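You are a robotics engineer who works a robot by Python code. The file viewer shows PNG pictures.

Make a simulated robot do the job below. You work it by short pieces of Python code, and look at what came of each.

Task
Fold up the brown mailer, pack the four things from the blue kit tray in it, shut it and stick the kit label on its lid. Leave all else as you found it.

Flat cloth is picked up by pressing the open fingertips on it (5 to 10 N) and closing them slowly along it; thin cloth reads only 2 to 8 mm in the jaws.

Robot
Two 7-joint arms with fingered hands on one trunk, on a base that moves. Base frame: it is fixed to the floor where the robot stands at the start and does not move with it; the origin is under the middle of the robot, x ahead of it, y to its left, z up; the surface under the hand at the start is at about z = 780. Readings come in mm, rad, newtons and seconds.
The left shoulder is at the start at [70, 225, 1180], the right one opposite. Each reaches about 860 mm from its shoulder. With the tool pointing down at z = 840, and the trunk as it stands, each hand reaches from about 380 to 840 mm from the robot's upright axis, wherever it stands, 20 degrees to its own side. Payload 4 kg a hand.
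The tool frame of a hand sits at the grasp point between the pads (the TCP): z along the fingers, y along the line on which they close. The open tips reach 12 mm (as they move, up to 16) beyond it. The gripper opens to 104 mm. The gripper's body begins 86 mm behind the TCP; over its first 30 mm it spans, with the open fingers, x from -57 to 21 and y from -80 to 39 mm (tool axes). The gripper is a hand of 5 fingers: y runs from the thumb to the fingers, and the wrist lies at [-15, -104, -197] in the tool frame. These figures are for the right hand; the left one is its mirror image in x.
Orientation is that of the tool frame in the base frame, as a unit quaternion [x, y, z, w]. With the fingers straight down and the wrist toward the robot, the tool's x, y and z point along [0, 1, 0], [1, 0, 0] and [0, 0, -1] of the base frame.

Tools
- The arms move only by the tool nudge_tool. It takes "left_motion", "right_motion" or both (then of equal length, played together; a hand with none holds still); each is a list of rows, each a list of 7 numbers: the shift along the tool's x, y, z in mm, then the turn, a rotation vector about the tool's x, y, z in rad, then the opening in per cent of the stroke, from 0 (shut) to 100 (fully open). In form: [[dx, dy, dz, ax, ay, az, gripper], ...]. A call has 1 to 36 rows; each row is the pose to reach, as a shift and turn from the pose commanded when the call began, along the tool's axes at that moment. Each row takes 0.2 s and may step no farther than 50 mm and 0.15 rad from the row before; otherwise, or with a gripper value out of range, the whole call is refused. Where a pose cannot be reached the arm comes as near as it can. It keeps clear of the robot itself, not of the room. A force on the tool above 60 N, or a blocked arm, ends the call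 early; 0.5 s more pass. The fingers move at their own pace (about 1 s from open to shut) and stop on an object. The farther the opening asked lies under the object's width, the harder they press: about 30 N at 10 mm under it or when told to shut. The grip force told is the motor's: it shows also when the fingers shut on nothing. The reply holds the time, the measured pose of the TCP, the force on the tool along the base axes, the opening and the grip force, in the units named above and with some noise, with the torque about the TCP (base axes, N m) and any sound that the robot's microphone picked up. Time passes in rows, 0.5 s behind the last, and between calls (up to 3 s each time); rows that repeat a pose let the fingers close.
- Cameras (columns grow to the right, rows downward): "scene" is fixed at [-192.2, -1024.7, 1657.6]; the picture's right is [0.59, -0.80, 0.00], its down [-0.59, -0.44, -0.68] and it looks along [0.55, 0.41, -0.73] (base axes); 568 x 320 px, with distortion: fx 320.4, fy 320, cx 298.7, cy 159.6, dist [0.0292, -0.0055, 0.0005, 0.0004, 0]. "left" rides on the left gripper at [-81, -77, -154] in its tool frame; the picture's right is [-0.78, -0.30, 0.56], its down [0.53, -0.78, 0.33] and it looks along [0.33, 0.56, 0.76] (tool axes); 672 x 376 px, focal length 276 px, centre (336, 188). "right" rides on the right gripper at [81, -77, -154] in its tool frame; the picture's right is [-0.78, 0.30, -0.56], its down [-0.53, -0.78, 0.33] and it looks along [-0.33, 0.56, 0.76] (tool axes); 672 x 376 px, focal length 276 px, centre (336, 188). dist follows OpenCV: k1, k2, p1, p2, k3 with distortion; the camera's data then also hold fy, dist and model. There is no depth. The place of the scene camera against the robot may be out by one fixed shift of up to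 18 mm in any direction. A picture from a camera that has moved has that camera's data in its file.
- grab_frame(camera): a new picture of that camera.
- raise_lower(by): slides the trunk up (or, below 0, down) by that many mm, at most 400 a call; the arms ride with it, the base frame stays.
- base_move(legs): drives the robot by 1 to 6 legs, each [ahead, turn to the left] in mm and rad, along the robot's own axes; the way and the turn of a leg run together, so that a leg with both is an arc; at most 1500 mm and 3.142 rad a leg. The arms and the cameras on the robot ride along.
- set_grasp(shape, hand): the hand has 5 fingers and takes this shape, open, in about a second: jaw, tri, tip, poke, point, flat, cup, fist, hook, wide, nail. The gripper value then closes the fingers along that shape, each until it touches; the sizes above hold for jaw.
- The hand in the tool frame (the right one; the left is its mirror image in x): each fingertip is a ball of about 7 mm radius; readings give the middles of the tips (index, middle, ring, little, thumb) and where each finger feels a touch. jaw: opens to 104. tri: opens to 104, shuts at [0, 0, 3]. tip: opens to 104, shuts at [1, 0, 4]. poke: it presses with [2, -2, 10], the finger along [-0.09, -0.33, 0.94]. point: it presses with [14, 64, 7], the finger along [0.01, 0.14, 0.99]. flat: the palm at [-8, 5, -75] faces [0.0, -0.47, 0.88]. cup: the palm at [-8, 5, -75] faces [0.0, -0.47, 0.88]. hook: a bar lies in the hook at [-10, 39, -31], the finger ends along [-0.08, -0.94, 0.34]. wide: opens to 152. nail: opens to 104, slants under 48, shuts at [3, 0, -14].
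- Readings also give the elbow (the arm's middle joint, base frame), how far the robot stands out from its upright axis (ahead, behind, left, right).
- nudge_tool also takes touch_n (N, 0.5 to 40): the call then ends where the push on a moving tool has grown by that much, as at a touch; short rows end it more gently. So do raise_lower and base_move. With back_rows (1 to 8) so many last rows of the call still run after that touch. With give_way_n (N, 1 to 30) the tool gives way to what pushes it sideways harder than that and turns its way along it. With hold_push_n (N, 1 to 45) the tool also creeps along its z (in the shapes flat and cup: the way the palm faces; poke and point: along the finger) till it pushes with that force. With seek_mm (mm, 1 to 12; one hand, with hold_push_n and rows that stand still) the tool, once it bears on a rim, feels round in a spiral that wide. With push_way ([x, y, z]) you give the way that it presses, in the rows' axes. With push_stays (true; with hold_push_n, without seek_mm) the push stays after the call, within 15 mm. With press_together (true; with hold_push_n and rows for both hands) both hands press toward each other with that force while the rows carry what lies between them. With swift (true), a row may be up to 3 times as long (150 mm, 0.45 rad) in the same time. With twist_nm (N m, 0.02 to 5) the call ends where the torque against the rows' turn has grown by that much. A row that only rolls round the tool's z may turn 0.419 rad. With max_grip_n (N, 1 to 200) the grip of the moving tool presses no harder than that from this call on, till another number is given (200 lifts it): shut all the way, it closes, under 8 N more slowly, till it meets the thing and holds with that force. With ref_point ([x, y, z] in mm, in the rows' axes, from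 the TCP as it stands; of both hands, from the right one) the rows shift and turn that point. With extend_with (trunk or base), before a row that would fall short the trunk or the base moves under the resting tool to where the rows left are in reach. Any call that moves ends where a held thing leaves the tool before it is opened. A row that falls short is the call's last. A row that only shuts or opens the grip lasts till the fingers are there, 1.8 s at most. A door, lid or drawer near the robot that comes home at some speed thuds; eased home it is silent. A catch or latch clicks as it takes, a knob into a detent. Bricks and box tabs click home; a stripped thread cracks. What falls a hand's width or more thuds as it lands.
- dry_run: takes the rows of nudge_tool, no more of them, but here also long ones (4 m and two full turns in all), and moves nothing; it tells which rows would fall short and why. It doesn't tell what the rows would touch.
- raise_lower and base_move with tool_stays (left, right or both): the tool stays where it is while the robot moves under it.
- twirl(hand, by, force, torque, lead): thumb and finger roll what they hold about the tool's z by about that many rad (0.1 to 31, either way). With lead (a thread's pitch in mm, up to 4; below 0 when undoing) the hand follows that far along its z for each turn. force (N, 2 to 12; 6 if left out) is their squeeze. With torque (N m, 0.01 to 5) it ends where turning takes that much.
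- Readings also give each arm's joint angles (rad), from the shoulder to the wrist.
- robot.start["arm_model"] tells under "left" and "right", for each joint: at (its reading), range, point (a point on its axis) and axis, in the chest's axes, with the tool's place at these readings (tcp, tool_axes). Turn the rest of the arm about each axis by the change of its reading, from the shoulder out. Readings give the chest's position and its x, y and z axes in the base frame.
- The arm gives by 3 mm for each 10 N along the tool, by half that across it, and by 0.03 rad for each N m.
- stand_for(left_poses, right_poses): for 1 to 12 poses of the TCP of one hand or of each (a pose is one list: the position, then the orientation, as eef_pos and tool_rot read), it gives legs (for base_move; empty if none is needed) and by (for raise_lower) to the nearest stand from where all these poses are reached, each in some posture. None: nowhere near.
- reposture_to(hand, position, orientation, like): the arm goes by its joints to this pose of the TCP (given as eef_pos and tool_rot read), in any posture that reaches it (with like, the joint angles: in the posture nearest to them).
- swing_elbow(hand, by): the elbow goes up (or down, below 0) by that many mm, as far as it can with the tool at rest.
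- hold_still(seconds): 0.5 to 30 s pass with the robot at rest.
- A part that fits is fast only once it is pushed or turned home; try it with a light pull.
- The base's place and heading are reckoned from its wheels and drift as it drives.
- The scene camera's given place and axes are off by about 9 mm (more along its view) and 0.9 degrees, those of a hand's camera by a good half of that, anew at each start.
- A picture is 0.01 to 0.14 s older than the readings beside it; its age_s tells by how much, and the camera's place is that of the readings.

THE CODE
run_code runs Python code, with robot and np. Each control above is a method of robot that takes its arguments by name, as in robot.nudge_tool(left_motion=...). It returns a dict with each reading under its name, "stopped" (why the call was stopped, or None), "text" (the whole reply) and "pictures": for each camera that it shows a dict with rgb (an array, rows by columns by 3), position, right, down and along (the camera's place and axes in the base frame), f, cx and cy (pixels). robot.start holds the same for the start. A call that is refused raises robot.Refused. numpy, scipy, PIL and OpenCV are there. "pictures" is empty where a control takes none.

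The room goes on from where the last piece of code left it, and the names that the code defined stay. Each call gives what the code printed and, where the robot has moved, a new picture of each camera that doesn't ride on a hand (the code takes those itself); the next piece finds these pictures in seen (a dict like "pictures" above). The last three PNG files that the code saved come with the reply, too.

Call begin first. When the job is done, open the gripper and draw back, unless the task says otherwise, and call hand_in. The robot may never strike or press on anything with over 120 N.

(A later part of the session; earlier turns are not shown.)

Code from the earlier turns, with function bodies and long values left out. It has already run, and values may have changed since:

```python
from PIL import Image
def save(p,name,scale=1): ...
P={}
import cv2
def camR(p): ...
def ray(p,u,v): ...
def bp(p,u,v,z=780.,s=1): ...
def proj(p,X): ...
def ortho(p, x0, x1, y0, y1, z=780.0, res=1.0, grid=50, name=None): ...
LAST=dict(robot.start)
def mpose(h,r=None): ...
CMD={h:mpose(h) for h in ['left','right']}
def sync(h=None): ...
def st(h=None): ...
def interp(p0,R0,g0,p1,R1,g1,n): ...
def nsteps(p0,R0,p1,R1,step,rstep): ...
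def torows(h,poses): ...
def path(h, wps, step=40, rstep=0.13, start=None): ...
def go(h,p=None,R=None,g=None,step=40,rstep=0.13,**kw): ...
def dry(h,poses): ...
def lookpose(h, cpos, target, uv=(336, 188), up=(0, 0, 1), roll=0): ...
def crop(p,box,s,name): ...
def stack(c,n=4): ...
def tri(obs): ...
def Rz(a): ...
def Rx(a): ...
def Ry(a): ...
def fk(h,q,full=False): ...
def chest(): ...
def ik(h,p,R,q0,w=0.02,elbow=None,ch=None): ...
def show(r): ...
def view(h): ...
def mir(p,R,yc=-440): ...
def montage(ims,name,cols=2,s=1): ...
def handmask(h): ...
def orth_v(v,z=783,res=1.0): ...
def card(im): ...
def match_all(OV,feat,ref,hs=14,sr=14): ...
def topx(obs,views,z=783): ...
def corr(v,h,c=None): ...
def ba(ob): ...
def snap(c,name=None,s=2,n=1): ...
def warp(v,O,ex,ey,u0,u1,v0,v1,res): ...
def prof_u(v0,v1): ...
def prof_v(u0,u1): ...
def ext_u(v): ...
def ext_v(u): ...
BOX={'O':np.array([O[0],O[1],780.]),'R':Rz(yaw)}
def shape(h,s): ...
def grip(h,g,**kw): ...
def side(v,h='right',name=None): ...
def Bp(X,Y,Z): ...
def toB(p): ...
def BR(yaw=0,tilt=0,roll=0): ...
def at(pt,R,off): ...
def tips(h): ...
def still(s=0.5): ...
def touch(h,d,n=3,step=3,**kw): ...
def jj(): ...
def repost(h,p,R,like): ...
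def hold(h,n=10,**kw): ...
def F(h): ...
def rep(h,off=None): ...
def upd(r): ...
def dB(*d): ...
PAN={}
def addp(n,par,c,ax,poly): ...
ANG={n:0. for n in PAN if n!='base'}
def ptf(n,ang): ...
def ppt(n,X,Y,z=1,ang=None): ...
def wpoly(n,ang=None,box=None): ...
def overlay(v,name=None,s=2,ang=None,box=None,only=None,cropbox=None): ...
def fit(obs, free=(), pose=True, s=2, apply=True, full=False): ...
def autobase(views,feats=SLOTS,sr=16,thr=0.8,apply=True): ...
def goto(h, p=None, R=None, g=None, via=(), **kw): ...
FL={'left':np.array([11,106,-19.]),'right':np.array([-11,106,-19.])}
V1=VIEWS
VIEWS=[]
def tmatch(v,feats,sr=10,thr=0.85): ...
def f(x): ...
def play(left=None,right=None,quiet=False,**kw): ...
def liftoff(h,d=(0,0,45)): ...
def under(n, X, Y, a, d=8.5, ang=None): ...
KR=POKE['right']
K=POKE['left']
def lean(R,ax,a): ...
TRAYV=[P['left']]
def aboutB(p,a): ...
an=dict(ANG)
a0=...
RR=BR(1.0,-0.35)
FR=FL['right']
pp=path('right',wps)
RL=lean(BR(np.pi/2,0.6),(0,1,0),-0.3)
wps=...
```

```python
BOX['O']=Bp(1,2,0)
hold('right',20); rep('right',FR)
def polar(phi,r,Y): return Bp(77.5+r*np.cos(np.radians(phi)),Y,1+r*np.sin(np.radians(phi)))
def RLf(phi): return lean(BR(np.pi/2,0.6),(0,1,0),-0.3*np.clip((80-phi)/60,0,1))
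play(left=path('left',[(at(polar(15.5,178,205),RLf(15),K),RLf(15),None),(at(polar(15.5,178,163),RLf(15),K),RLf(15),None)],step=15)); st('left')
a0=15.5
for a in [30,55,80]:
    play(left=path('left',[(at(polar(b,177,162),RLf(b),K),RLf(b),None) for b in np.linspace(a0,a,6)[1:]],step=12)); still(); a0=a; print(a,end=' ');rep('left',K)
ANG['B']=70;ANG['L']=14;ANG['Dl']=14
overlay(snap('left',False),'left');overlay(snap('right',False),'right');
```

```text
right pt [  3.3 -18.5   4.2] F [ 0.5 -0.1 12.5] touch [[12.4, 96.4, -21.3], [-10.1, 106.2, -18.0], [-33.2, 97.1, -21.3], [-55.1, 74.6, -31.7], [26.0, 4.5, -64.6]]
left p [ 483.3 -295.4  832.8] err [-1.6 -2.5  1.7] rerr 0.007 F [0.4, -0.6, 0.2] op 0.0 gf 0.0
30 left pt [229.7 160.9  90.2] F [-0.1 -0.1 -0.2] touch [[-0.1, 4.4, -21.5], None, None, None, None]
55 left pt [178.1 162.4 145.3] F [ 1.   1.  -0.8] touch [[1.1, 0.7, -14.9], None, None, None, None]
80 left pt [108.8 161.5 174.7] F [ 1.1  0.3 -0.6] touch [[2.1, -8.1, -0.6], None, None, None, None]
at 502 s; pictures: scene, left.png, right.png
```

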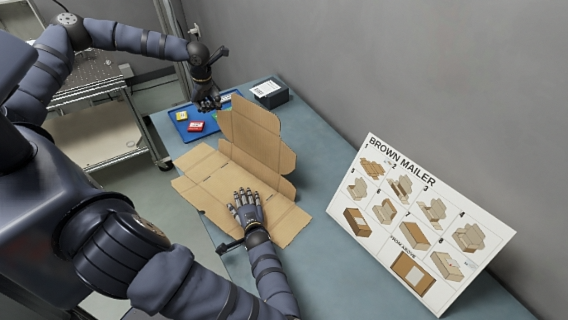

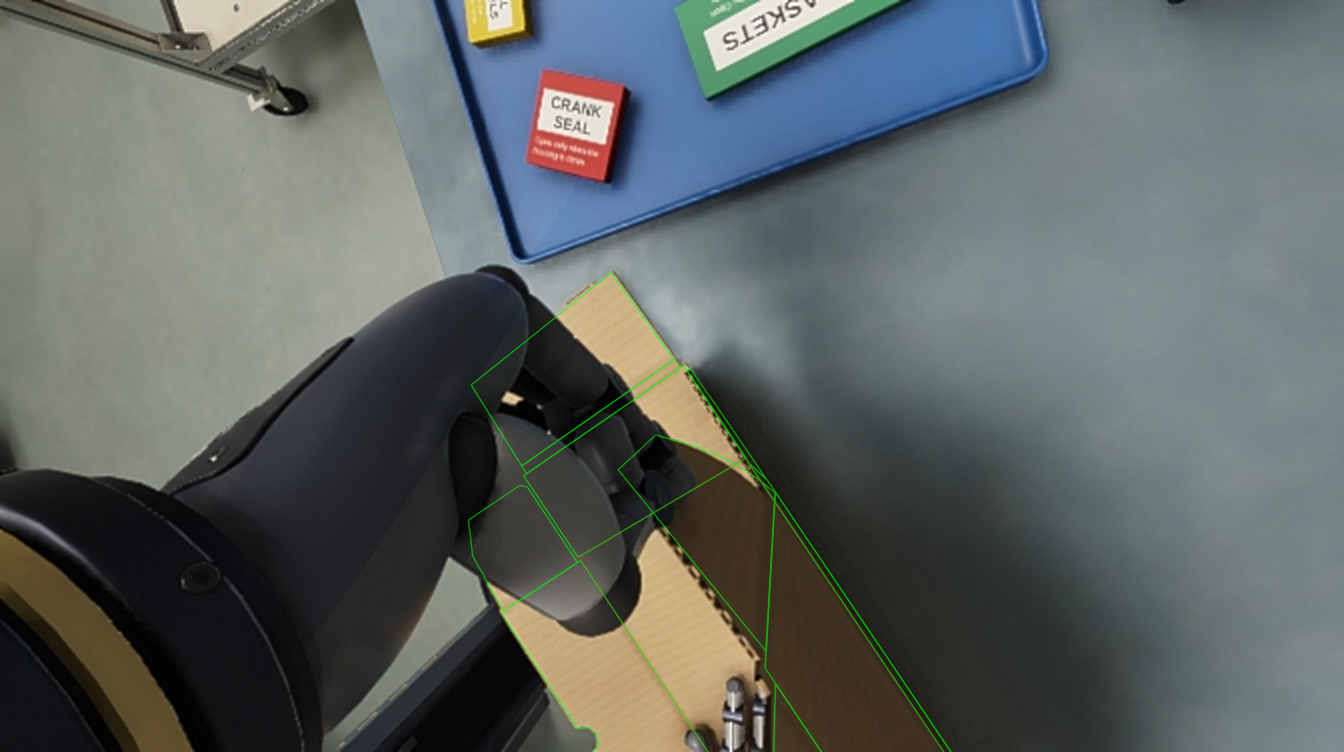

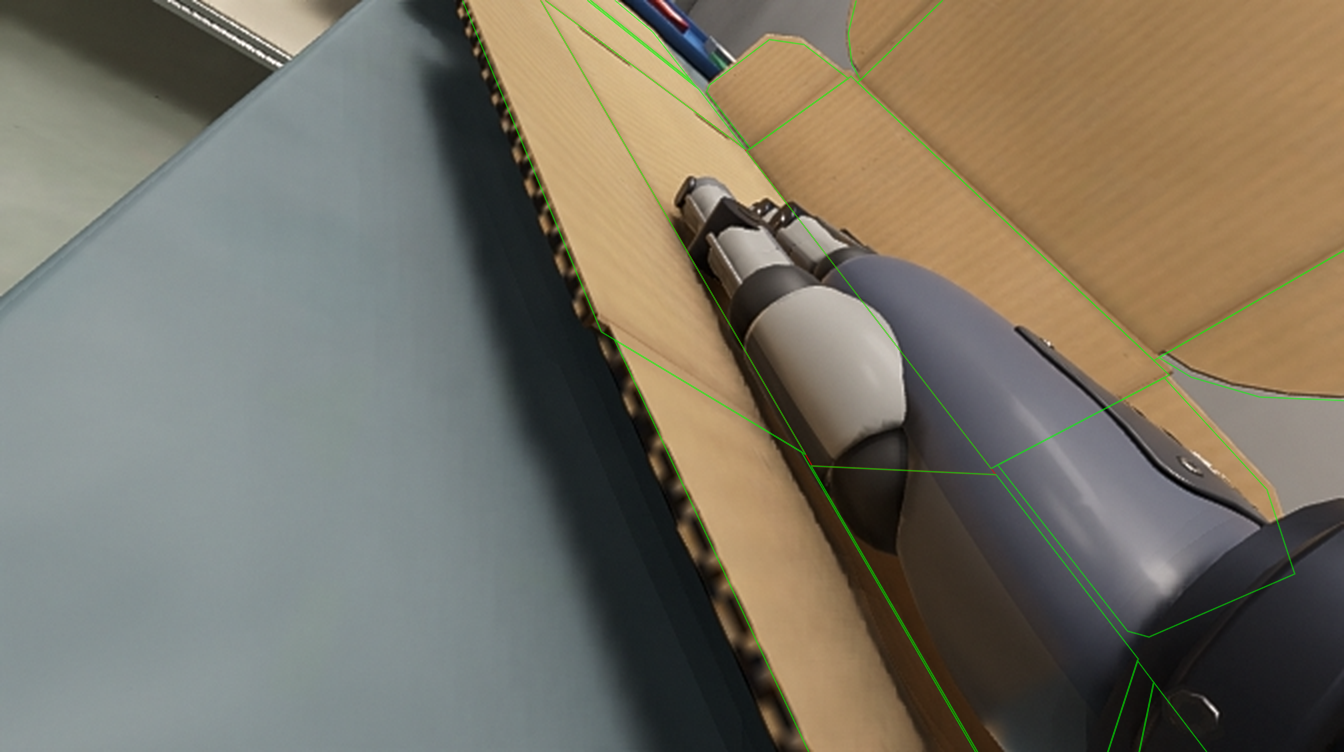

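```python
for a in [100,120,140]:
    play(left=path('left',[(at(polar(b,175,158),RLf(b),K),RLf(b),None) for b in np.linspace(a0,a,5)[1:]],step=12)); still(); a0=a; print(a,end=' ');rep('left',K); rep('right',FR)
ANG['B']=125;ANG['L']=18;ANG['Dl']=18
overlay(snap('left',False),'left');overlay(snap('right',False),'right');
```

```text
100 left pt [ 46.5 158.  174.6] F [1.2 0.3 0.1] touch [[1.6, -6.3, 7.1], None, None, None, None]
right pt [  2.5 -18.2   7.2] F [ 0.9  0.8 19.7] touch [[12.1, 94.3, -19.5], [-9.5, 104.6, -16.2], [-32.5, 96.3, -19.0], None, None]
120 left pt [ -9.7 157.7 153.5] F [0.8 0.4 0.9] touch [[1.7, -6.5, 7.2], None, None, None, None]
right pt [  2.5 -18.3   6.9] F [ 1.3  0.7 19.6] touch [[11.4, 94.3, -19.8], [-11.4, 105.3, -15.8], [-32.0, 96.2, -19.3], None, None]
140 left pt [-57.3 157.9 115.4] F [0.9 0.2 0.9] touch [[0.3, -7.8, 5.8], None, None, None, None]
right pt [  2.5 -18.3   7. ] F [ 1.   0.9 19. ] touch [[11.4, 93.4, -19.9], [-10.1, 105.0, -15.0], [-32.0, 95.9, -18.8], None, None]
at 509 s; pictures: scene, left.png, right.png
```

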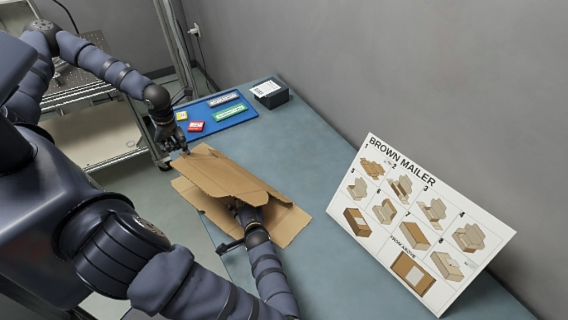

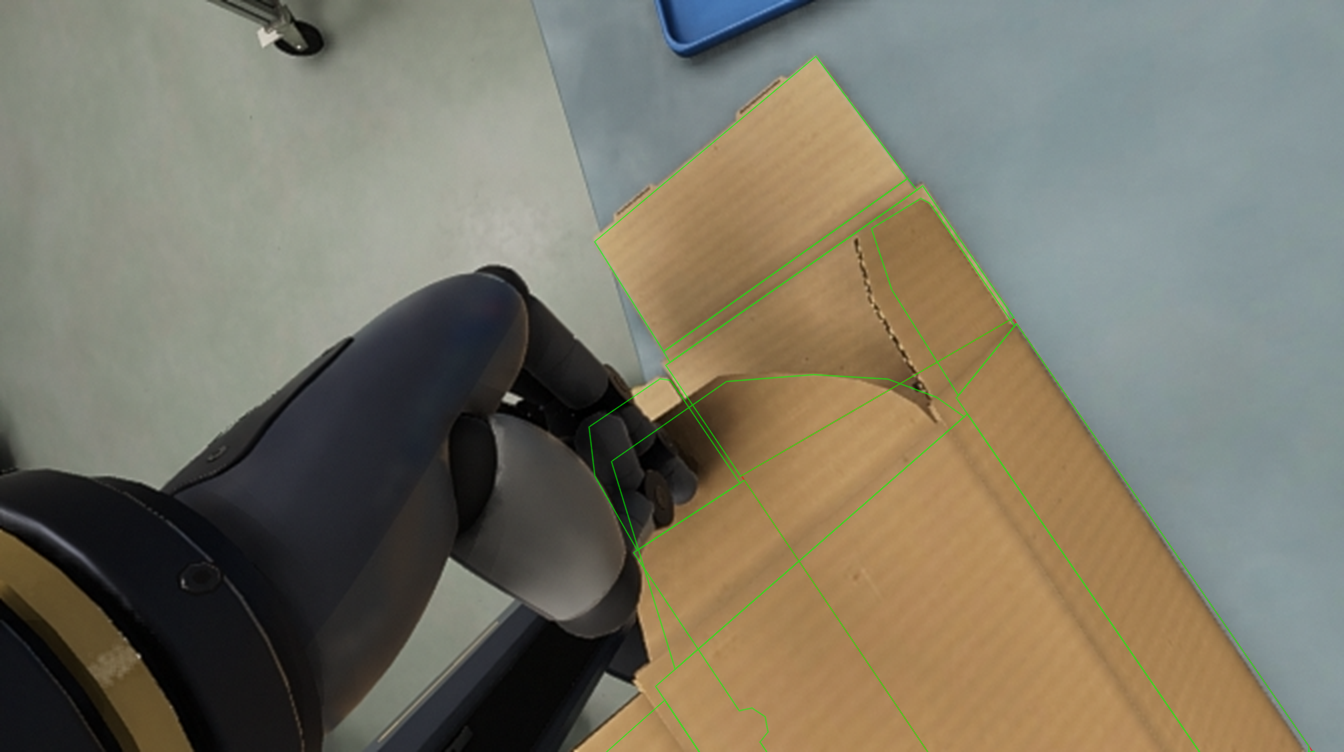

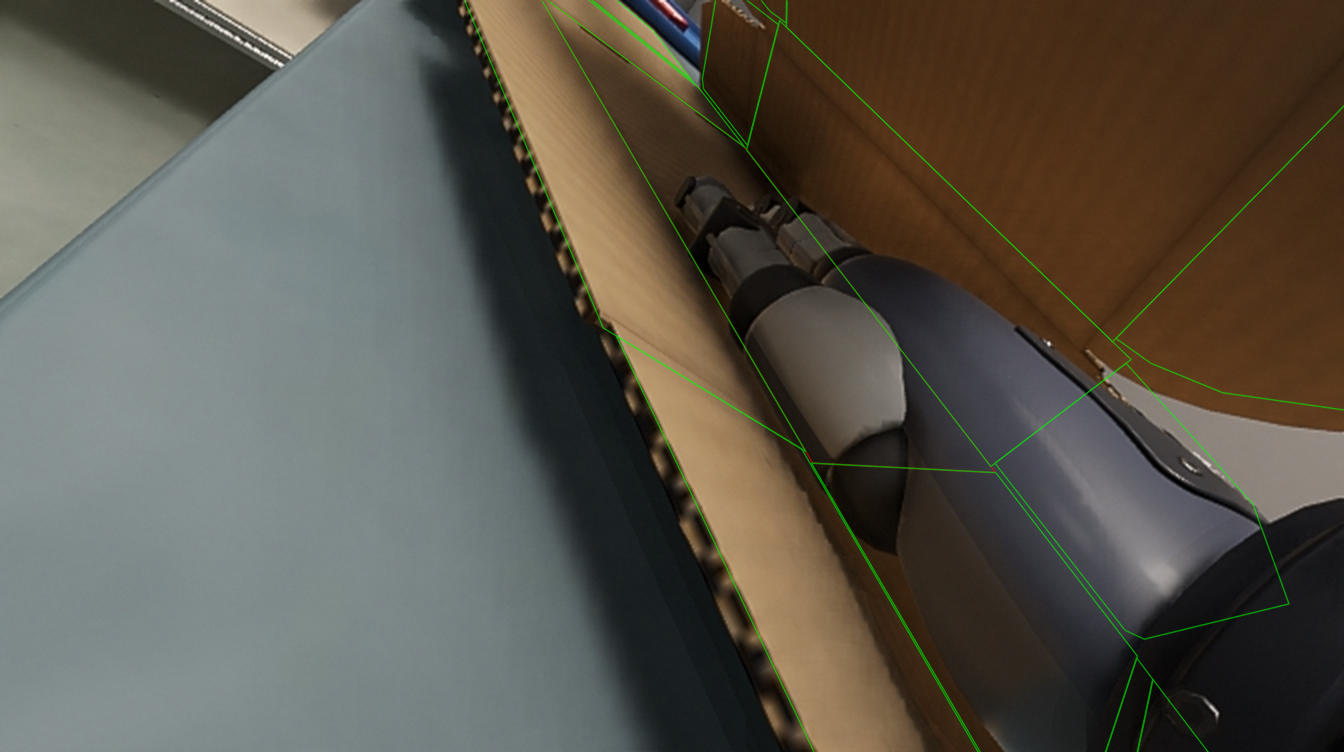

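```python
fit([(P['left'],'L',152.5,110,940,418),(P['right'],'B',152.5,-117.5,1090,352),(P['left'],'BEl',134,191,856,238)],['B'],pose=False,apply=False)
play(left=path('left',[(at(polar(b,175,158),RLf(90),K),RLf(90),None) for b in np.linspace(140,85,10)[1:]],step=15))
go('left',CMD['left'][0]+dB(0,70,10)); still()
ANG['B']=100;ANG['L']=0;ANG['Dl']=0
overlay(snap('left',False),'left');overlay(snap('right',False),'right');
```

```text
d [ 0.  0. -0.  0. -0.  0.] yaw -3.7 {'B': np.float64(134.9)} res [-0.4  1.6  5.2  9.3 -0.8  1.2]
at 515 s; pictures: scene, left.png, right.png
```

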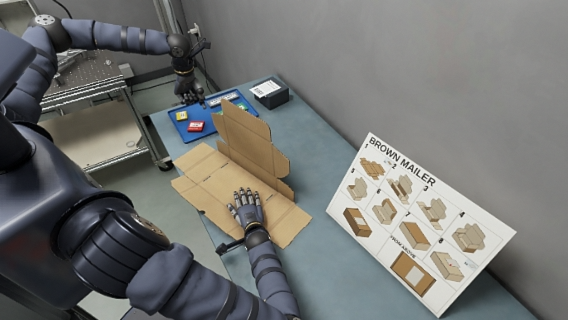

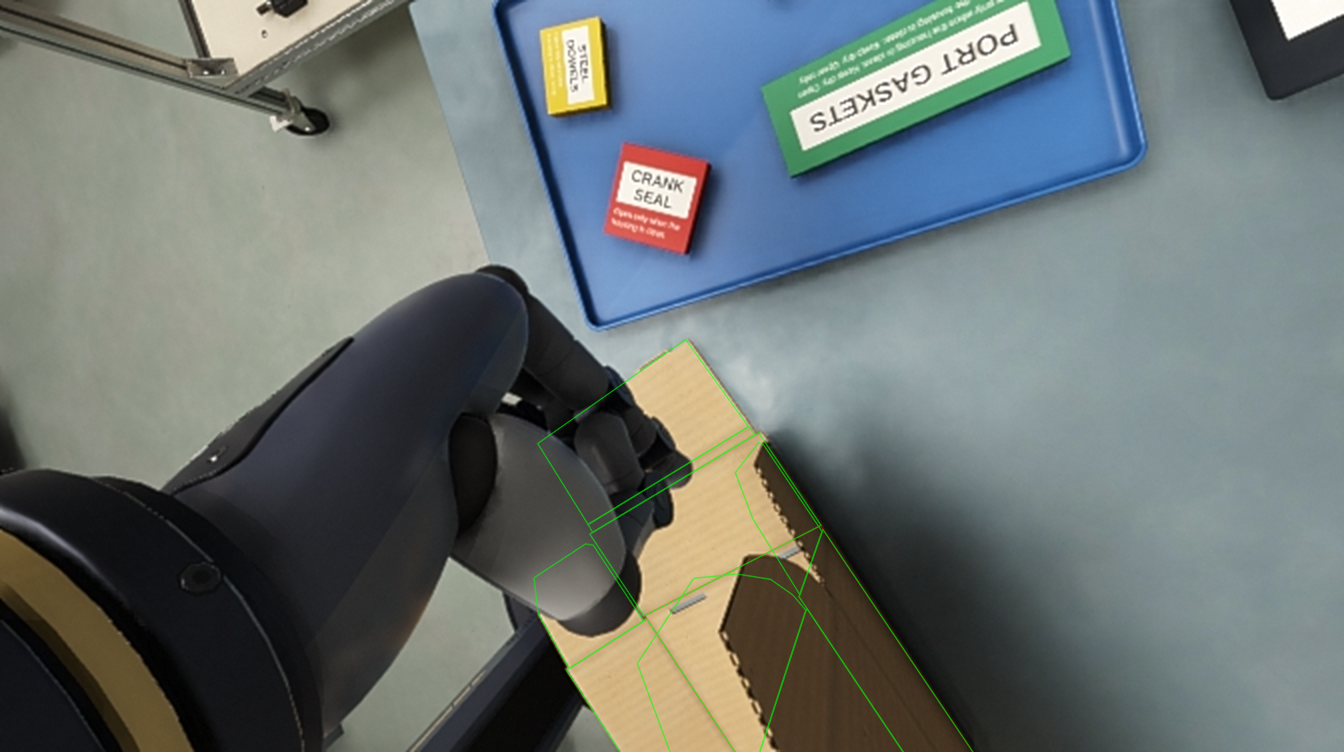

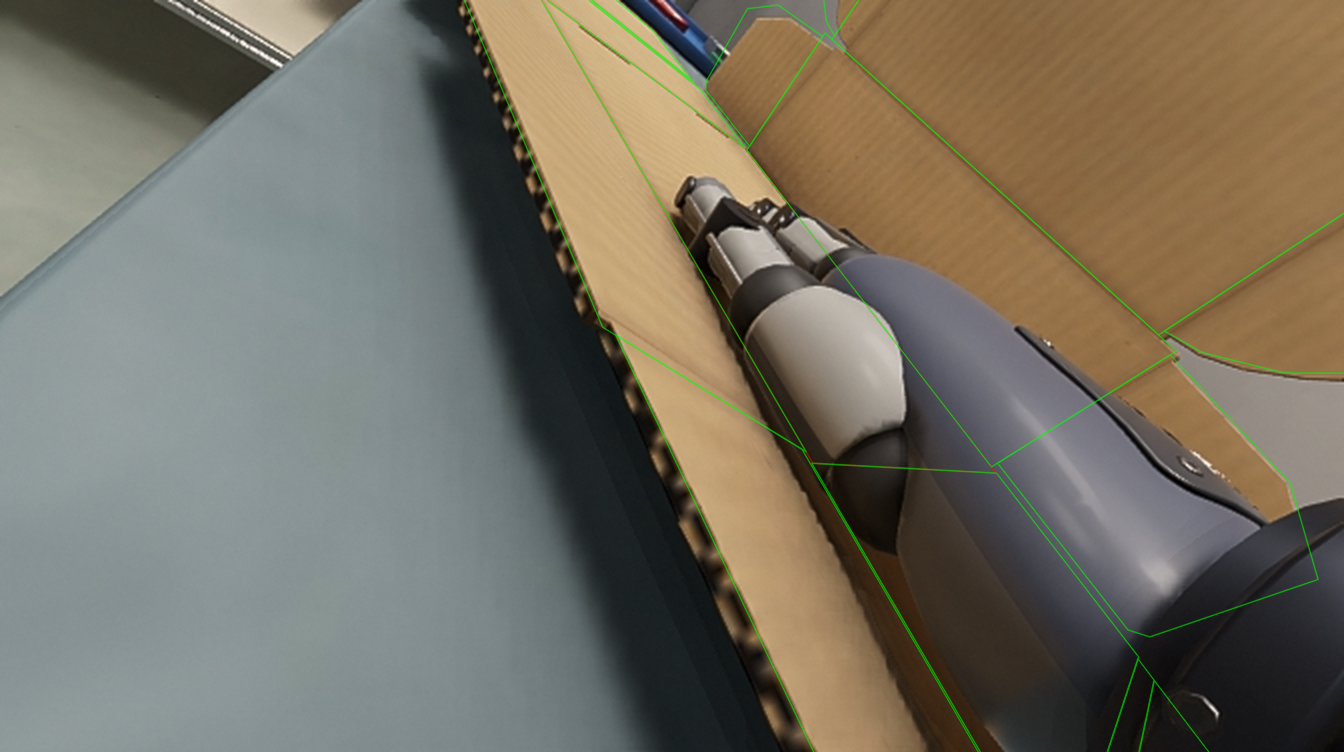

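```python
TRAYV.append(P['left'])
fit([(P['left'],'L',152.5,110,822,583),(P['right'],'B',152.5,-117.5,1180,359),(P['left'],'BEl',134,191,755,467),(P['right'],'BEl',134,191,757,19),(P['right'],'B',152.5,117.5,836,48),(P['left'],'Dl',274,176,722,628),(P['left'],'Dl',220,176,745,556)],['B','L','Dl'],pose=False)
still(10)
overlay(snap('left',False),'left');
```

```text
d [ 0.  0.  0. -0. -0.  0.] yaw -3.7 {'B': np.float64(88.1), 'L': np.float64(0.1), 'Dl': np.float64(1.2)} res [ 4.3  7.2  0.1 -1.5 -1.9 -2.   0.6 -0.5  1.5 -0.7 -0.2 -0.5 -0.8 -1.2]
at 525 s; pictures: scene, left.png
```

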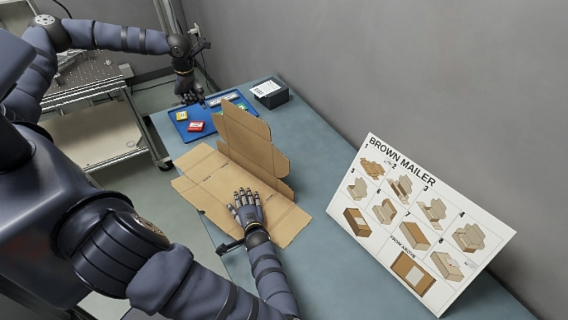

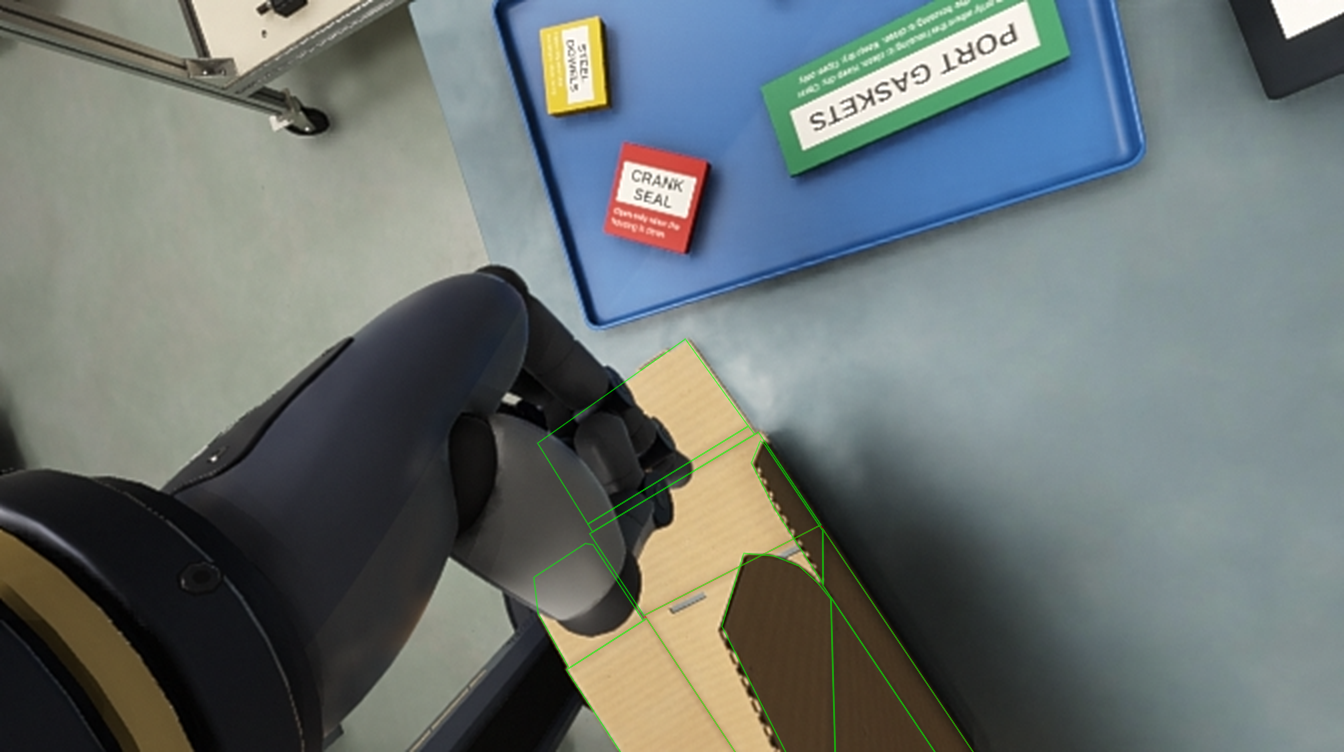

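```python
def chain(pts,tag,n=3):
    out=[]
    for a,b in zip(pts[:-1],pts[1:]):
        a=np.array(a,float);b=np.array(b,float); m=max(1,int(np.linalg.norm(b[:3]-a[:3])/9))
        out+=[(a+(b-a)*t,tag) for t in np.arange(m)/m]
    return out+[(np.array(pts[-1],float),tag)]
def handmodel(h,shp,g=100):
    S=[]
    curl=lambda: chain([(-9,-4,-47,7.5),(-10,3,-32,7.5),(-10,32,-31,8),(-10,36,-80,10)],'mid')+chain([(-24,-9,-55,7.5),(-26,2,-39,7.5),(-27,28,-37,8),(-30,33,-84,10)],'ring')+chain([(-38,-9,-62,7),(-40,0,-50,7),(-42,20,-52,7.5),(-48,25,-92,9)],'little')
    if shp=='poke':
        S+=chain([(2,0,4,7.5),(4,11,-10,7.5)],'tip')[:-1]+chain([(4,11,-10,7.5),(7,21,-34,8),(12,34,-82,10)],'index')+curl()
        S+=chain([(8,-3,-41,7.5),(6,-17,-26,8),(5,-43,-53,10),(7,-33,-78,18),(10,-28,-103,14)],'thumb')
    elif shp in('jaw','tri','tip'):
        I=lambda a,b,c: np.interp(g,[0,60,100],[a,b,c])
        ty=7+0.52*g
        xs={'jaw':[6,-11,-27],'tri':[9,-9],'tip':[0]}[shp]
        for i,(x,xm,dz) in enumerate(zip(xs,[12,-10,-30],[0,0,-4])):
            S+=chain([(x,ty,4+dz,7.5),(x,I(19,48,63),-10+dz,7.5)],'tip')[:-1]+chain([(x,I(19,48,63),-10+dz,7.5),((x+xm)/2,I(32,53,60),I(-33,-37,-41)+dz,8),(xm,34,-82,10)],'fing')
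        if shp=='jaw': S+=chain([(-43,min(ty+3,57),I(-12,-12,-19),7),(-45,I(32,50,52),-50,7.5),(-48,25,-92,9)],'little')
        else: S+=[s for s in curl() if s[1]!='mid' or shp=='tip']
        S+=chain([(0,-ty,3,7.5),(0,I(-20,-43,-59),I(-13,-17,-20),8)],'ttip')[:-1]+chain([(0,I(-20,-43,-59),I(-13,-17,-20),8),(3,I(-36,-43,-47),I(-48,-53,-55),10),(6,I(-29,-32,-35),-78,18),(10,-28,-103,14)],'thumb')
    elif shp=='flat':
        for t,m in (((12,97,-24),(12,34,-82)),((-11,106,-19),(-10,36,-80)),((-33,97,-23),(-30,33,-84)),((-55,75,-36),(-48,25,-92))): S+=chain([(*t,7.5),(*m,10)],'tip')
        S+=chain([(41,56,-45,7.5),(33,10,-72,10),(22,-10,-85,18),(10,-28,-103,14)],'tip')
    for x0,x1 in ((8,3),(-15,-15),(-42,-33)): S+=chain([(x0,22,-88,14),(x1,-15,-110,16),(x1,-48,-135,16)],'palm')
    S+=[(np.array([-15,-66,-148,36.]),'cuff'),(np.array([-15,-85,-172,40.]),'cuff'),(np.array([-15,-104,-197,50.]),'wrist')]
    S+=chain([(20,-72,-158,10),(84,-84,-166,10)],'cam')+[(np.array([86,-86,-166,26.]),'cam')]
    A=np.array([s[0] for s in S]); T=np.array([s[1] for s in S])
    if h=='left': A[:,0]*=-1
    return A,T
def polydist(X,W):
    # distance from points X to the planar polygon W
    n=np.cross(W[1]-W[0],W[-1]-W[0]); 
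    if np.linalg.norm(n)<1e-6: n=np.cross(W[2]-W[0],W[-1]-W[0])
    n/=np.linalg.norm(n); e1=(W[1]-W[0])/np.linalg.norm(W[1]-W[0]); e2=np.cross(n,e1)
    D=X-W[0]; h=D@n; q=np.stack([D@e1,D@e2],1); w=np.stack([(W-W[0])@e1,(W-W[0])@e2],1); w2=np.roll(w,-1,0)
    d=w2-w; t=np.clip(((q[:,None]-w)*d).sum(2)/(d*d).sum(1),0,1); e=np.linalg.norm(q[:,None]-w-t[...,None]*d,axis=2).min(1)
    c=((w[:,1]>q[:,1:2])!=(w2[:,1]>q[:,1:2]))&(q[:,0:1]<d[:,0]*(q[:,1:2]-w[:,1])/np.where(d[:,1]==0,1e-9,d[:,1])+w[:,0])
    e[c.sum(1)%2==1]=0
    return np.hypot(h,e)
v=P['left']
print('board corners now',bp(P['scene'] if False else VIEWS[0] if False else corr(V1[0],'right'),273,262))
BOARDPOLY=np.array([[333,-742,780],[222,-1163,780],[373,-1203,1052],[484,-782,1052.]])
def spheres(h,p,R,shp,g=100):
    A,T=handmodel(h,shp,g); return A[:,:3]@R.T+p,A[:,3],T
def clear(h,p,R,shp,g=100,ang=None,skip=(),other=None,verbose=False):
    # smallest gap between hand and panels/table/board; skip = [(tag,panel)]
    X,r,T=spheres(h,p,R,shp,g); res={}
    for n in PAN:
        d=polydist(X,wpoly(n,ang))-r-1
        for t,pn in skip:
            if pn==n or pn=='*': d[T==t]=99
        i=d.argmin(); res[n]=(d[i],T[i])
    d=X[:,2]-780-r
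    for t,pn in skip:
        if pn in('table','*'): d[T==t]=99
    i=d.argmin(); res['table']=(d[i],T[i])
    d=polydist(X,BOARDPOLY)-r-10; i=d.argmin(); res['board']=(d[i],T[i])
    if other is not None:
        X2,r2,T2=other; d=np.linalg.norm(X[:,None]-X2,axis=2)-r[:,None]-r2-8; i,j=np.unravel_index(d.argmin(),d.shape); res['other']=(d[i,j],T[i]+'/'+T2[j])
    o=sorted(res.items(),key=lambda kv:kv[1][0])
    if verbose: return [(k,round(float(a)),str(b)) for k,(a,b) in o[:4]]
    return o[0][1][0]
def cur(h): p,R=mpose(h); return spheres(h,p,R,LAST[h+'_shape'],min(100,LAST[h+'_opening']/1.04))
def drawhand(im,v,sp,s):
    X,r,T=sp; uv=(proj(v,X)+.5)*s-.5; z=(X-v['position'])@v['along']
    for (u,w),rr,zz in zip(uv,r,z):
        if zz>30 and abs(u)<5000 and abs(w)<5000: cv2.circle(im,(int(u),int(w)),int(rr*v['f']/zz*s),(255,255,0),1)
    return im
v=snap('scene',False); im=overlay(v,None,s=4); drawhand(im,v,cur('left'),4); drawhand(im,v,cur('right'),4); Image.fromarray(im[100:1150,500:1500]).save('m1.png')
```

```text
board corners now [503.  160.1 780. ]
at 525 s; pictures: m1.png
```

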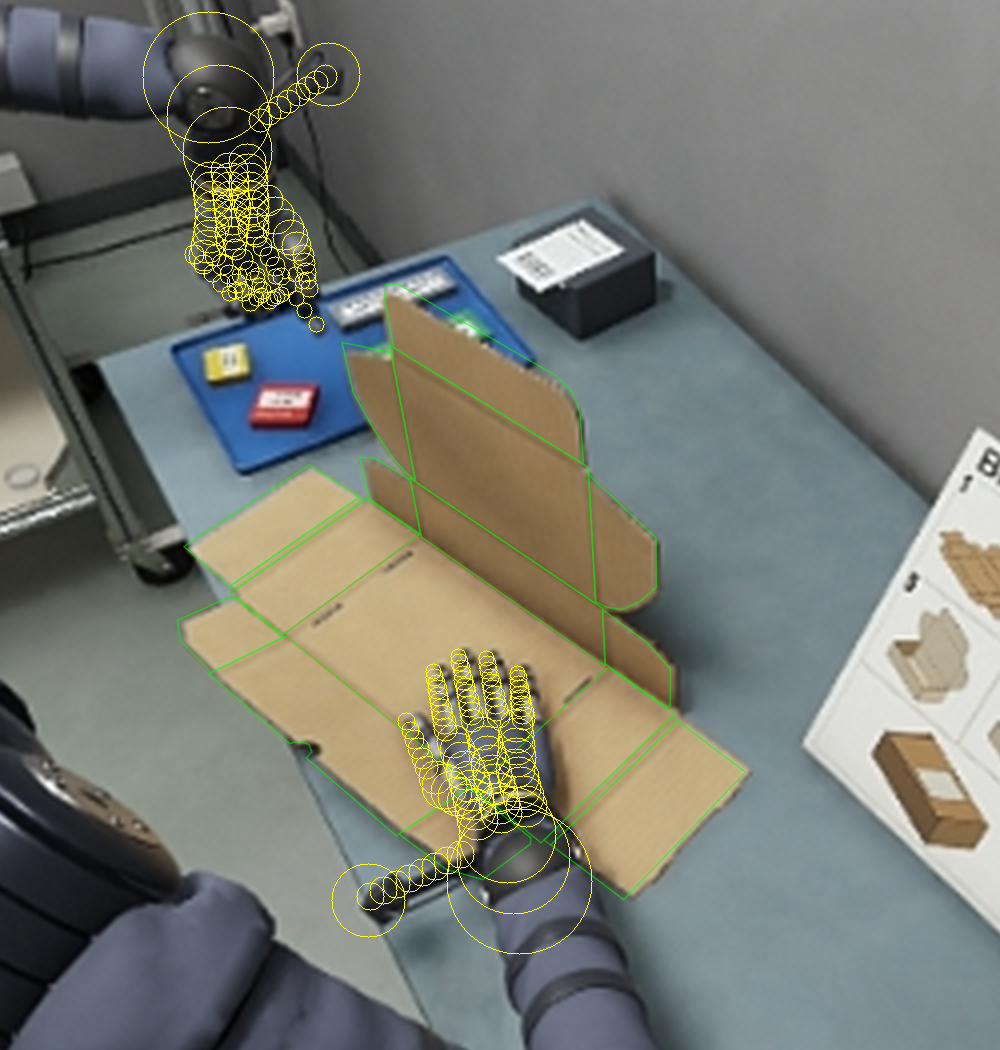

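```python
_hm=handmodel
from functools import lru_cache
@lru_cache(None)
def _hm2(h,shp,g):
    A,T=_hm(h,shp,g); e=chain([(10,-95,-185,10),(86,-95,-178,10)],'cam'); E=np.array([s[0] for s in e])
    if h=='left': E[:,0]*=-1
    return np.r_[A,E],np.r_[T,['cam']*len(E)]
def handmodel(h,shp,g=100): return _hm2(h,shp,int(round(g)))
def angs(**k): a=dict(ANG); a.update(k); return a
def ori(yw,t,ro): return BR(yw,t,ro)
ANG['L']=0;ANG['Dl']=0
oth=cur('right')
res={}
for e in [0,25,50,75,100,138]:
    an=angs(BEl=e); c=under('BEl',118,181,e)
    L=[]
    for yw in np.arange(-1.8,0.7,0.3):
        for t in [-0.6,-0.45,-0.3,-0.1]:
            for ro in [-0.3,0,0.3]:
                R=BR(yw,t,ro); res[e,round(yw,1),t,ro]=clear('left',at(c,R,K),R,'poke',ang=an,skip=[('tip','BEl')],other=oth)
keys=sorted({k[1:] for k in res},key=lambda k:-min(res[(e,)+k] for e in [0,25,50,75,100,138]))
for k in keys[:10]: print(k,[round(res[(e,)+k]) for e in [0,25,50,75,100,138]])
for e in [0,25,50,75,100,138]:
    print(e,[(tuple(map(float,k[1:])),round(res[k])) for k in sorted([k for k in res if k[0]==e],key=lambda k:-res[k])[:5]])
```

```text
(np.float64(0.6), -0.45, -0.3) [1, 3, 4, 4, 4, 2]
(np.float64(0.6), -0.3, -0.3) [3, 5, 6, 6, 5, 1]
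(np.float64(0.0), -0.6, -0.3) [1, 1, 2, 2, 2, 1]
(np.float64(0.3), -0.45, -0.3) [2, 4, 4, 4, 3, 0]
(np.float64(-0.3), -0.6, -0.3) [1, 2, 2, 2, 2, 0]
(np.float64(0.6), -0.1, -0.3) [3, 5, 5, 5, 6, 0]
(np.float64(0.3), -0.6, -0.3) [0, 1, 2, 2, 2, 2]
(np.float64(-0.6), -0.6, -0.3) [2, 2, 2, 2, 1, 0]
(np.float64(0.6), -0.6, -0.3) [-1, 0, 1, 2, 3, 2]
(np.float64(0.0), -0.45, -0.3) [3, 4, 4, 3, 2, -1]
0 [((-0.3, -0.3, -0.3), 6), ((0.0, -0.3, -0.3), 6), ((-0.6, -0.3, -0.3), 6), ((-0.9, -0.1, -0.3), 6), ((0.0, -0.1, -0.3), 6)]
25 [((0.0, -0.3, -0.3), 6), ((0.3, -0.3, -0.3), 6), ((-0.3, -0.3, -0.3), 6), ((0.3, -0.1, -0.3), 6), ((0.6, -0.3, -0.3), 5)]
50 [((0.6, -0.3, -0.3), 6), ((0.3, -0.3, -0.3), 6), ((0.0, -0.1, -0.3), 6), ((0.0, -0.3, -0.3), 5), ((0.3, -0.1, 0.0), 5)]
75 [((0.3, -0.1, -0.3), 6), ((0.6, -0.3, -0.3), 6), ((0.6, -0.1, 0.0), 5), ((0.6, -0.1, -0.3), 5), ((0.3, -0.3, -0.3), 5)]
100 [((0.6, -0.1, -0.3), 6), ((0.6, -0.3, -0.3), 5), ((0.6, -0.45, -0.3), 4), ((0.3, -0.1, -0.3), 3), ((0.3, -0.3, -0.3), 3)]
138 [((-1.8, -0.6, 0.3), 5), ((-1.8, -0.45, 0.3), 4), ((-1.5, -0.6, 0.3), 3), ((-1.8, -0.3, 0.3), 2), ((0.6, -0.6, -0.3), 2)]
at 525 s; pictures: none, as the robot has not moved
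```

```python
def search(h,states,shp,off,skip,other=None,yaws=np.arange(-1.8,1.0,0.3),tilts=(-0.6,-0.45,-0.3,-0.1,0.15),rolls=(-0.5,-0.25,0,0.25),g=100,top=8):
    res={}
    for yw in yaws:
        for t in tilts:
            for ro in rolls:
                R=BR(yw,t,ro); res[round(float(yw),2),t,ro]=[clear(h,at(c,R,off),R,shp,g,ang=an,skip=skip,other=other) for c,an in states]
    keys=sorted(res,key=lambda k:-min(res[k]))
    for k in keys[:top]: print(k,np.round(res[k]).astype(int).tolist())
    for i in range(len(states)):
        print(' state',i,[(k,round(res[k][i])) for k in sorted(res,key=lambda k:-res[k][i])[:4]])
    return res
states=[(under('BEl',120,180,e),angs(BEl=e)) for e in [0,35,70,105,138]]
SK=[('tip','BEl'),('index','BEl')]
res=search('left',states,'poke',K,SK,oth)
R=BR(0.3,-0.3,-0.25)
for c,an in states: print(clear('left',at(c,R,K),R,'poke',ang=an,skip=SK,other=oth,verbose=True))
```

```text
(0.3, -0.6, -0.5) [10, 10, 11, 18, 20]
(0.9, -0.6, -0.5) [10, 10, 10, 11, 18]
(-1.5, -0.6, 0.25) [10, 15, 15, 14, 11]
(0.6, -0.6, -0.5) [11, 11, 9, 14, 22]
(-1.2, -0.6, 0.25) [9, 12, 15, 15, 13]
(0.0, -0.6, -0.5) [11, 9, 14, 22, 13]
(-0.9, -0.6, 0.25) [9, 10, 16, 15, 14]
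(0.0, -0.6, -0.25) [10, 9, 11, 18, 14]
 state 0 [((-1.8, -0.6, -0.5), 21), ((-1.8, -0.45, -0.5), 20), ((-1.8, -0.3, -0.5), 18), ((-1.8, -0.6, -0.25), 17)]
 state 1 [((-1.2, -0.6, -0.5), 19), ((-0.9, -0.6, -0.5), 17), ((-1.2, -0.6, -0.25), 17), ((-1.5, -0.6, 0.25), 15)]
 state 2 [((-0.6, -0.6, -0.5), 22), ((-0.6, -0.45, -0.5), 20), ((-0.9, -0.6, -0.5), 19), ((-0.6, -0.6, -0.25), 18)]
 state 3 [((0.0, -0.6, -0.5), 22), ((0.0, -0.45, -0.5), 21), ((0.0, -0.3, -0.5), 20), ((-0.3, -0.6, -0.5), 19)]
 state 4 [((0.6, -0.6, -0.5), 22), ((0.6, -0.45, -0.5), 21), ((0.3, -0.6, -0.5), 20), ((0.6, -0.3, -0.5), 19)]
[('Dl', 6, 'palm'), ('BEl', 8, 'thumb'), ('Sl', 35, 'tip'), ('table', 36, 'tip')]
[('BEl', 8, 'thumb'), ('Dl', 20, 'index'), ('Sl', 35, 'tip'), ('table', 37, 'tip')]
[('BEl', 6, 'thumb'), ('Sl', 36, 'tip'), ('table', 38, 'tip'), ('Dl', 43, 'index')]
[('BEl', 12, 'thumb'), ('base', 36, 'tip'), ('Sl', 37, 'tip'), ('table', 38, 'tip')]
[('BEl', 11, 'mid'), ('L', 26, 'mid'), ('B', 27, 'mid'), ('Dl', 27, 'mid')]
at 525 s; pictures: none, as the robot has not moved
```

```python
def check(h,poses,shp=None,ang=None,skip=(),other='cur',every=1):
    shp=shp or LAST[h+'_shape']; o=cur('left' if h=='right' else 'right') if isinstance(other,str) else other
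    best=(1e9,)
    for i,(p,R,g) in list(enumerate(poses))[::every]:
        a=ang[i] if isinstance(ang,list) else ang
        v=clear(h,p,R,shp,g,ang=a,skip=skip,other=o,verbose=True)[0]
        if v[1]<best[0]: best=(v[1],i,v)
    return best
def reach(h,poses):
    pp=poses if len(poses)<=36 else [poses[i] for i in np.linspace(0,len(poses)-1,36).astype(int)]
    return dry(h,pp).split('\n')[0][:260]
RL=BR(0.0,-0.55,-0.35)
c0=under('BEl',120,180,0)
app=path('left',[(at(c0+dB(15,60,110),RL,K),RL,None),(at(c0+dB(15,45,0),RL,K),RL,None),(at(c0+dB(8,0,0),RL,K),RL,None)],step=30)
print(check('left',app,skip=SK),reach('left',app))
arc=[(at(under('BEl',120,178,e),RL,K),RL,100) for e in np.linspace(0,138,24)]
print(check('left',arc,ang=[angs(BEl=e) for e in np.linspace(0,138,24)],skip=SK),reach('left',app+arc))
```

```text
(5, 20, ('BEl', 5, 'thumb')) every row is in reach
(7, 6, ('BEl', 7, 'thumb')) every row is in reach
at 525 s; pictures: scene
```

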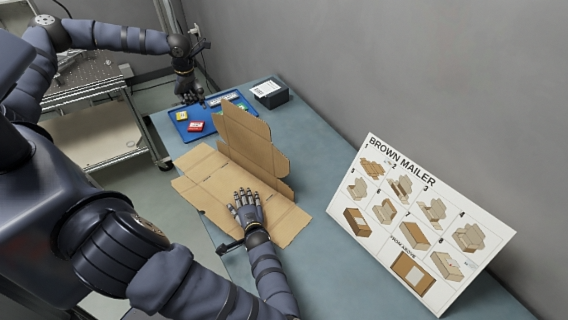

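```python
print(min((spheres('left',p,R,'poke')[0][:,2]-spheres('left',p,R,'poke')[1]).min() for p,R,g in app)-780)
r=play(left=app); st('left'); jj()
r=play(left=arc[:12]); still(); rep('left',K)
r=play(left=arc[12:]); still(); rep('left',K)
ANG['BEl']=138
overlay(snap('left',False),'left');overlay(snap('right',False),'right');
```

```text
35.700109716314955
left p [ 333.7 -264.3  826.3] err [-0.3  0.8  0.5] rerr 0.007 F [-0.1, 0.2, 0.3] op 0.0 gf 0.0
left [1.168, 0.944, -1.988, 1.819, -0.705, -0.728, 2.468] elbow [32.5, 38.6, 1115.2]
right [0.363, 0.866, -1.21, 1.824, 0.499, -0.127, 0.19] elbow [-91.3, -902.1, 994.9]
left pt [ 31.9 153.3  49.7] F [8.8 7.1 6.6] touch [[-4.6, -5.2, 2.4], None, None, None, None]
left pt [30.7 83.4 45.7] F [-1.2 12.8  3.2] touch [None, None, None, None, [-6.2, -23.9, -29.3]]
at 537 s; pictures: scene, left.png, right.png
```

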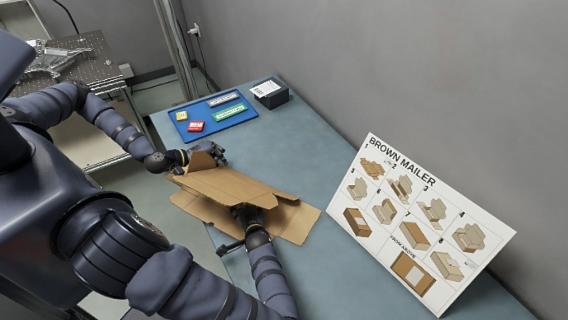

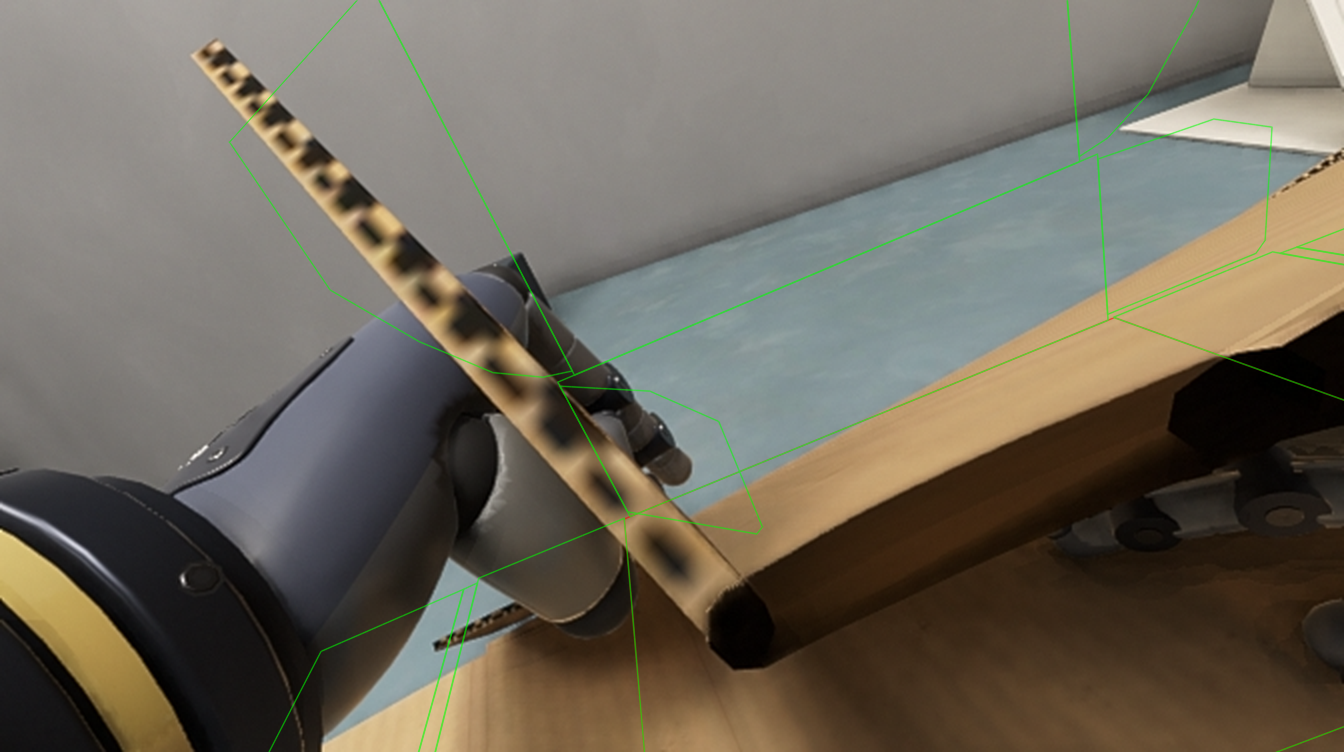

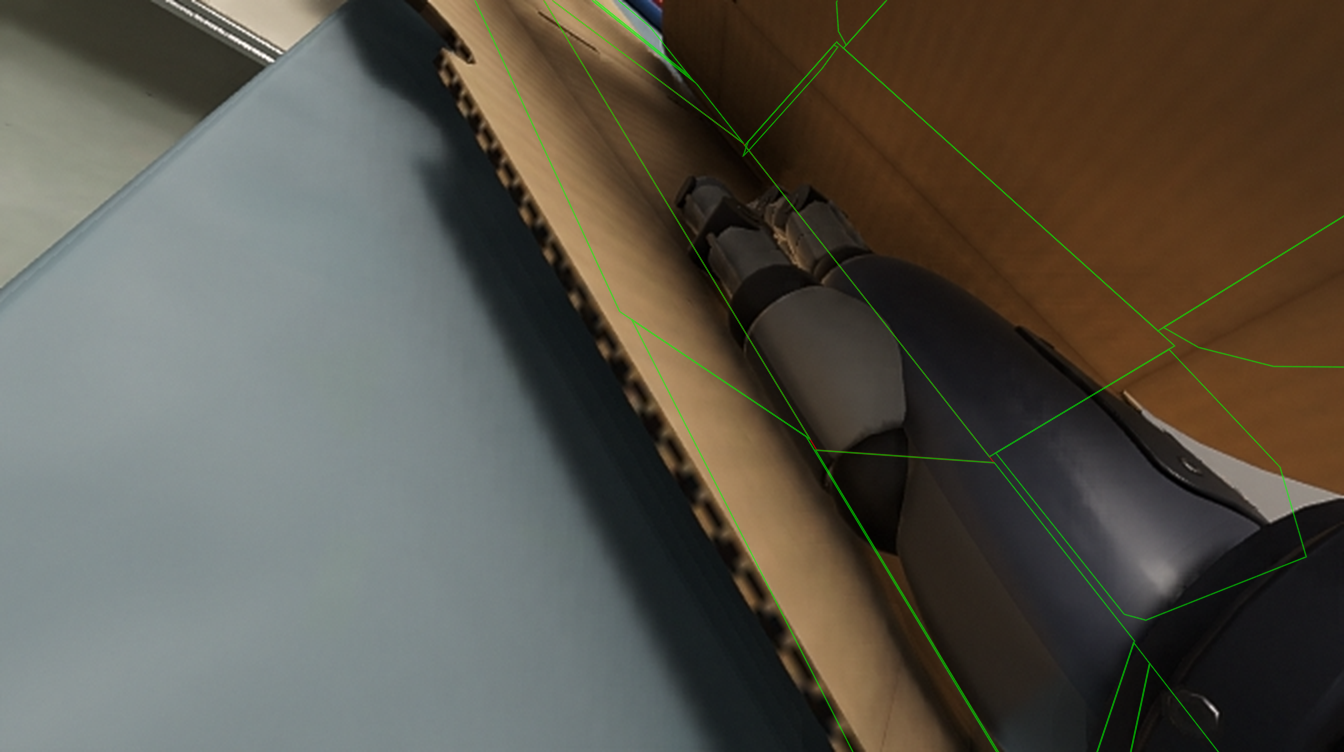

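```python
rev=arc[::-1][1:]
for i in range(0,len(rev),6):
    r=play(left=rev[i:i+6]); still(); rep('left',K)
    if np.linalg.norm(F('left'))>22 or r['bad']: break
rep('right',FR)
snap('left');snap('right');
```

```text
left pt [ 16.3 109.5  49.3] F [-2.9 -1.2  4. ] touch [None, None, None, None, [2.0, -19.3, -20.3]]
left pt [ 27.  148.   44.8] F [-0.  -0.2 -0.4] touch None
left pt [ 54.8 174.4  44.9] F [-0.1  1.4 -0.8] touch [None, None, None, None, [-8.6, -19.2, -24.1]]
left pt [ 86.3 176.5  43.6] F [ 0.5 -0.   0.2] touch None
right pt [  1.  -21.2   6.8] F [-1.8 -2.8 20.6] touch [[11.8, 93.6, -21.0], [-11.6, 103.8, -16.0], [-33.0, 95.0, -20.3], None, None]
at 547 s; pictures: scene, left.png, right.png
```

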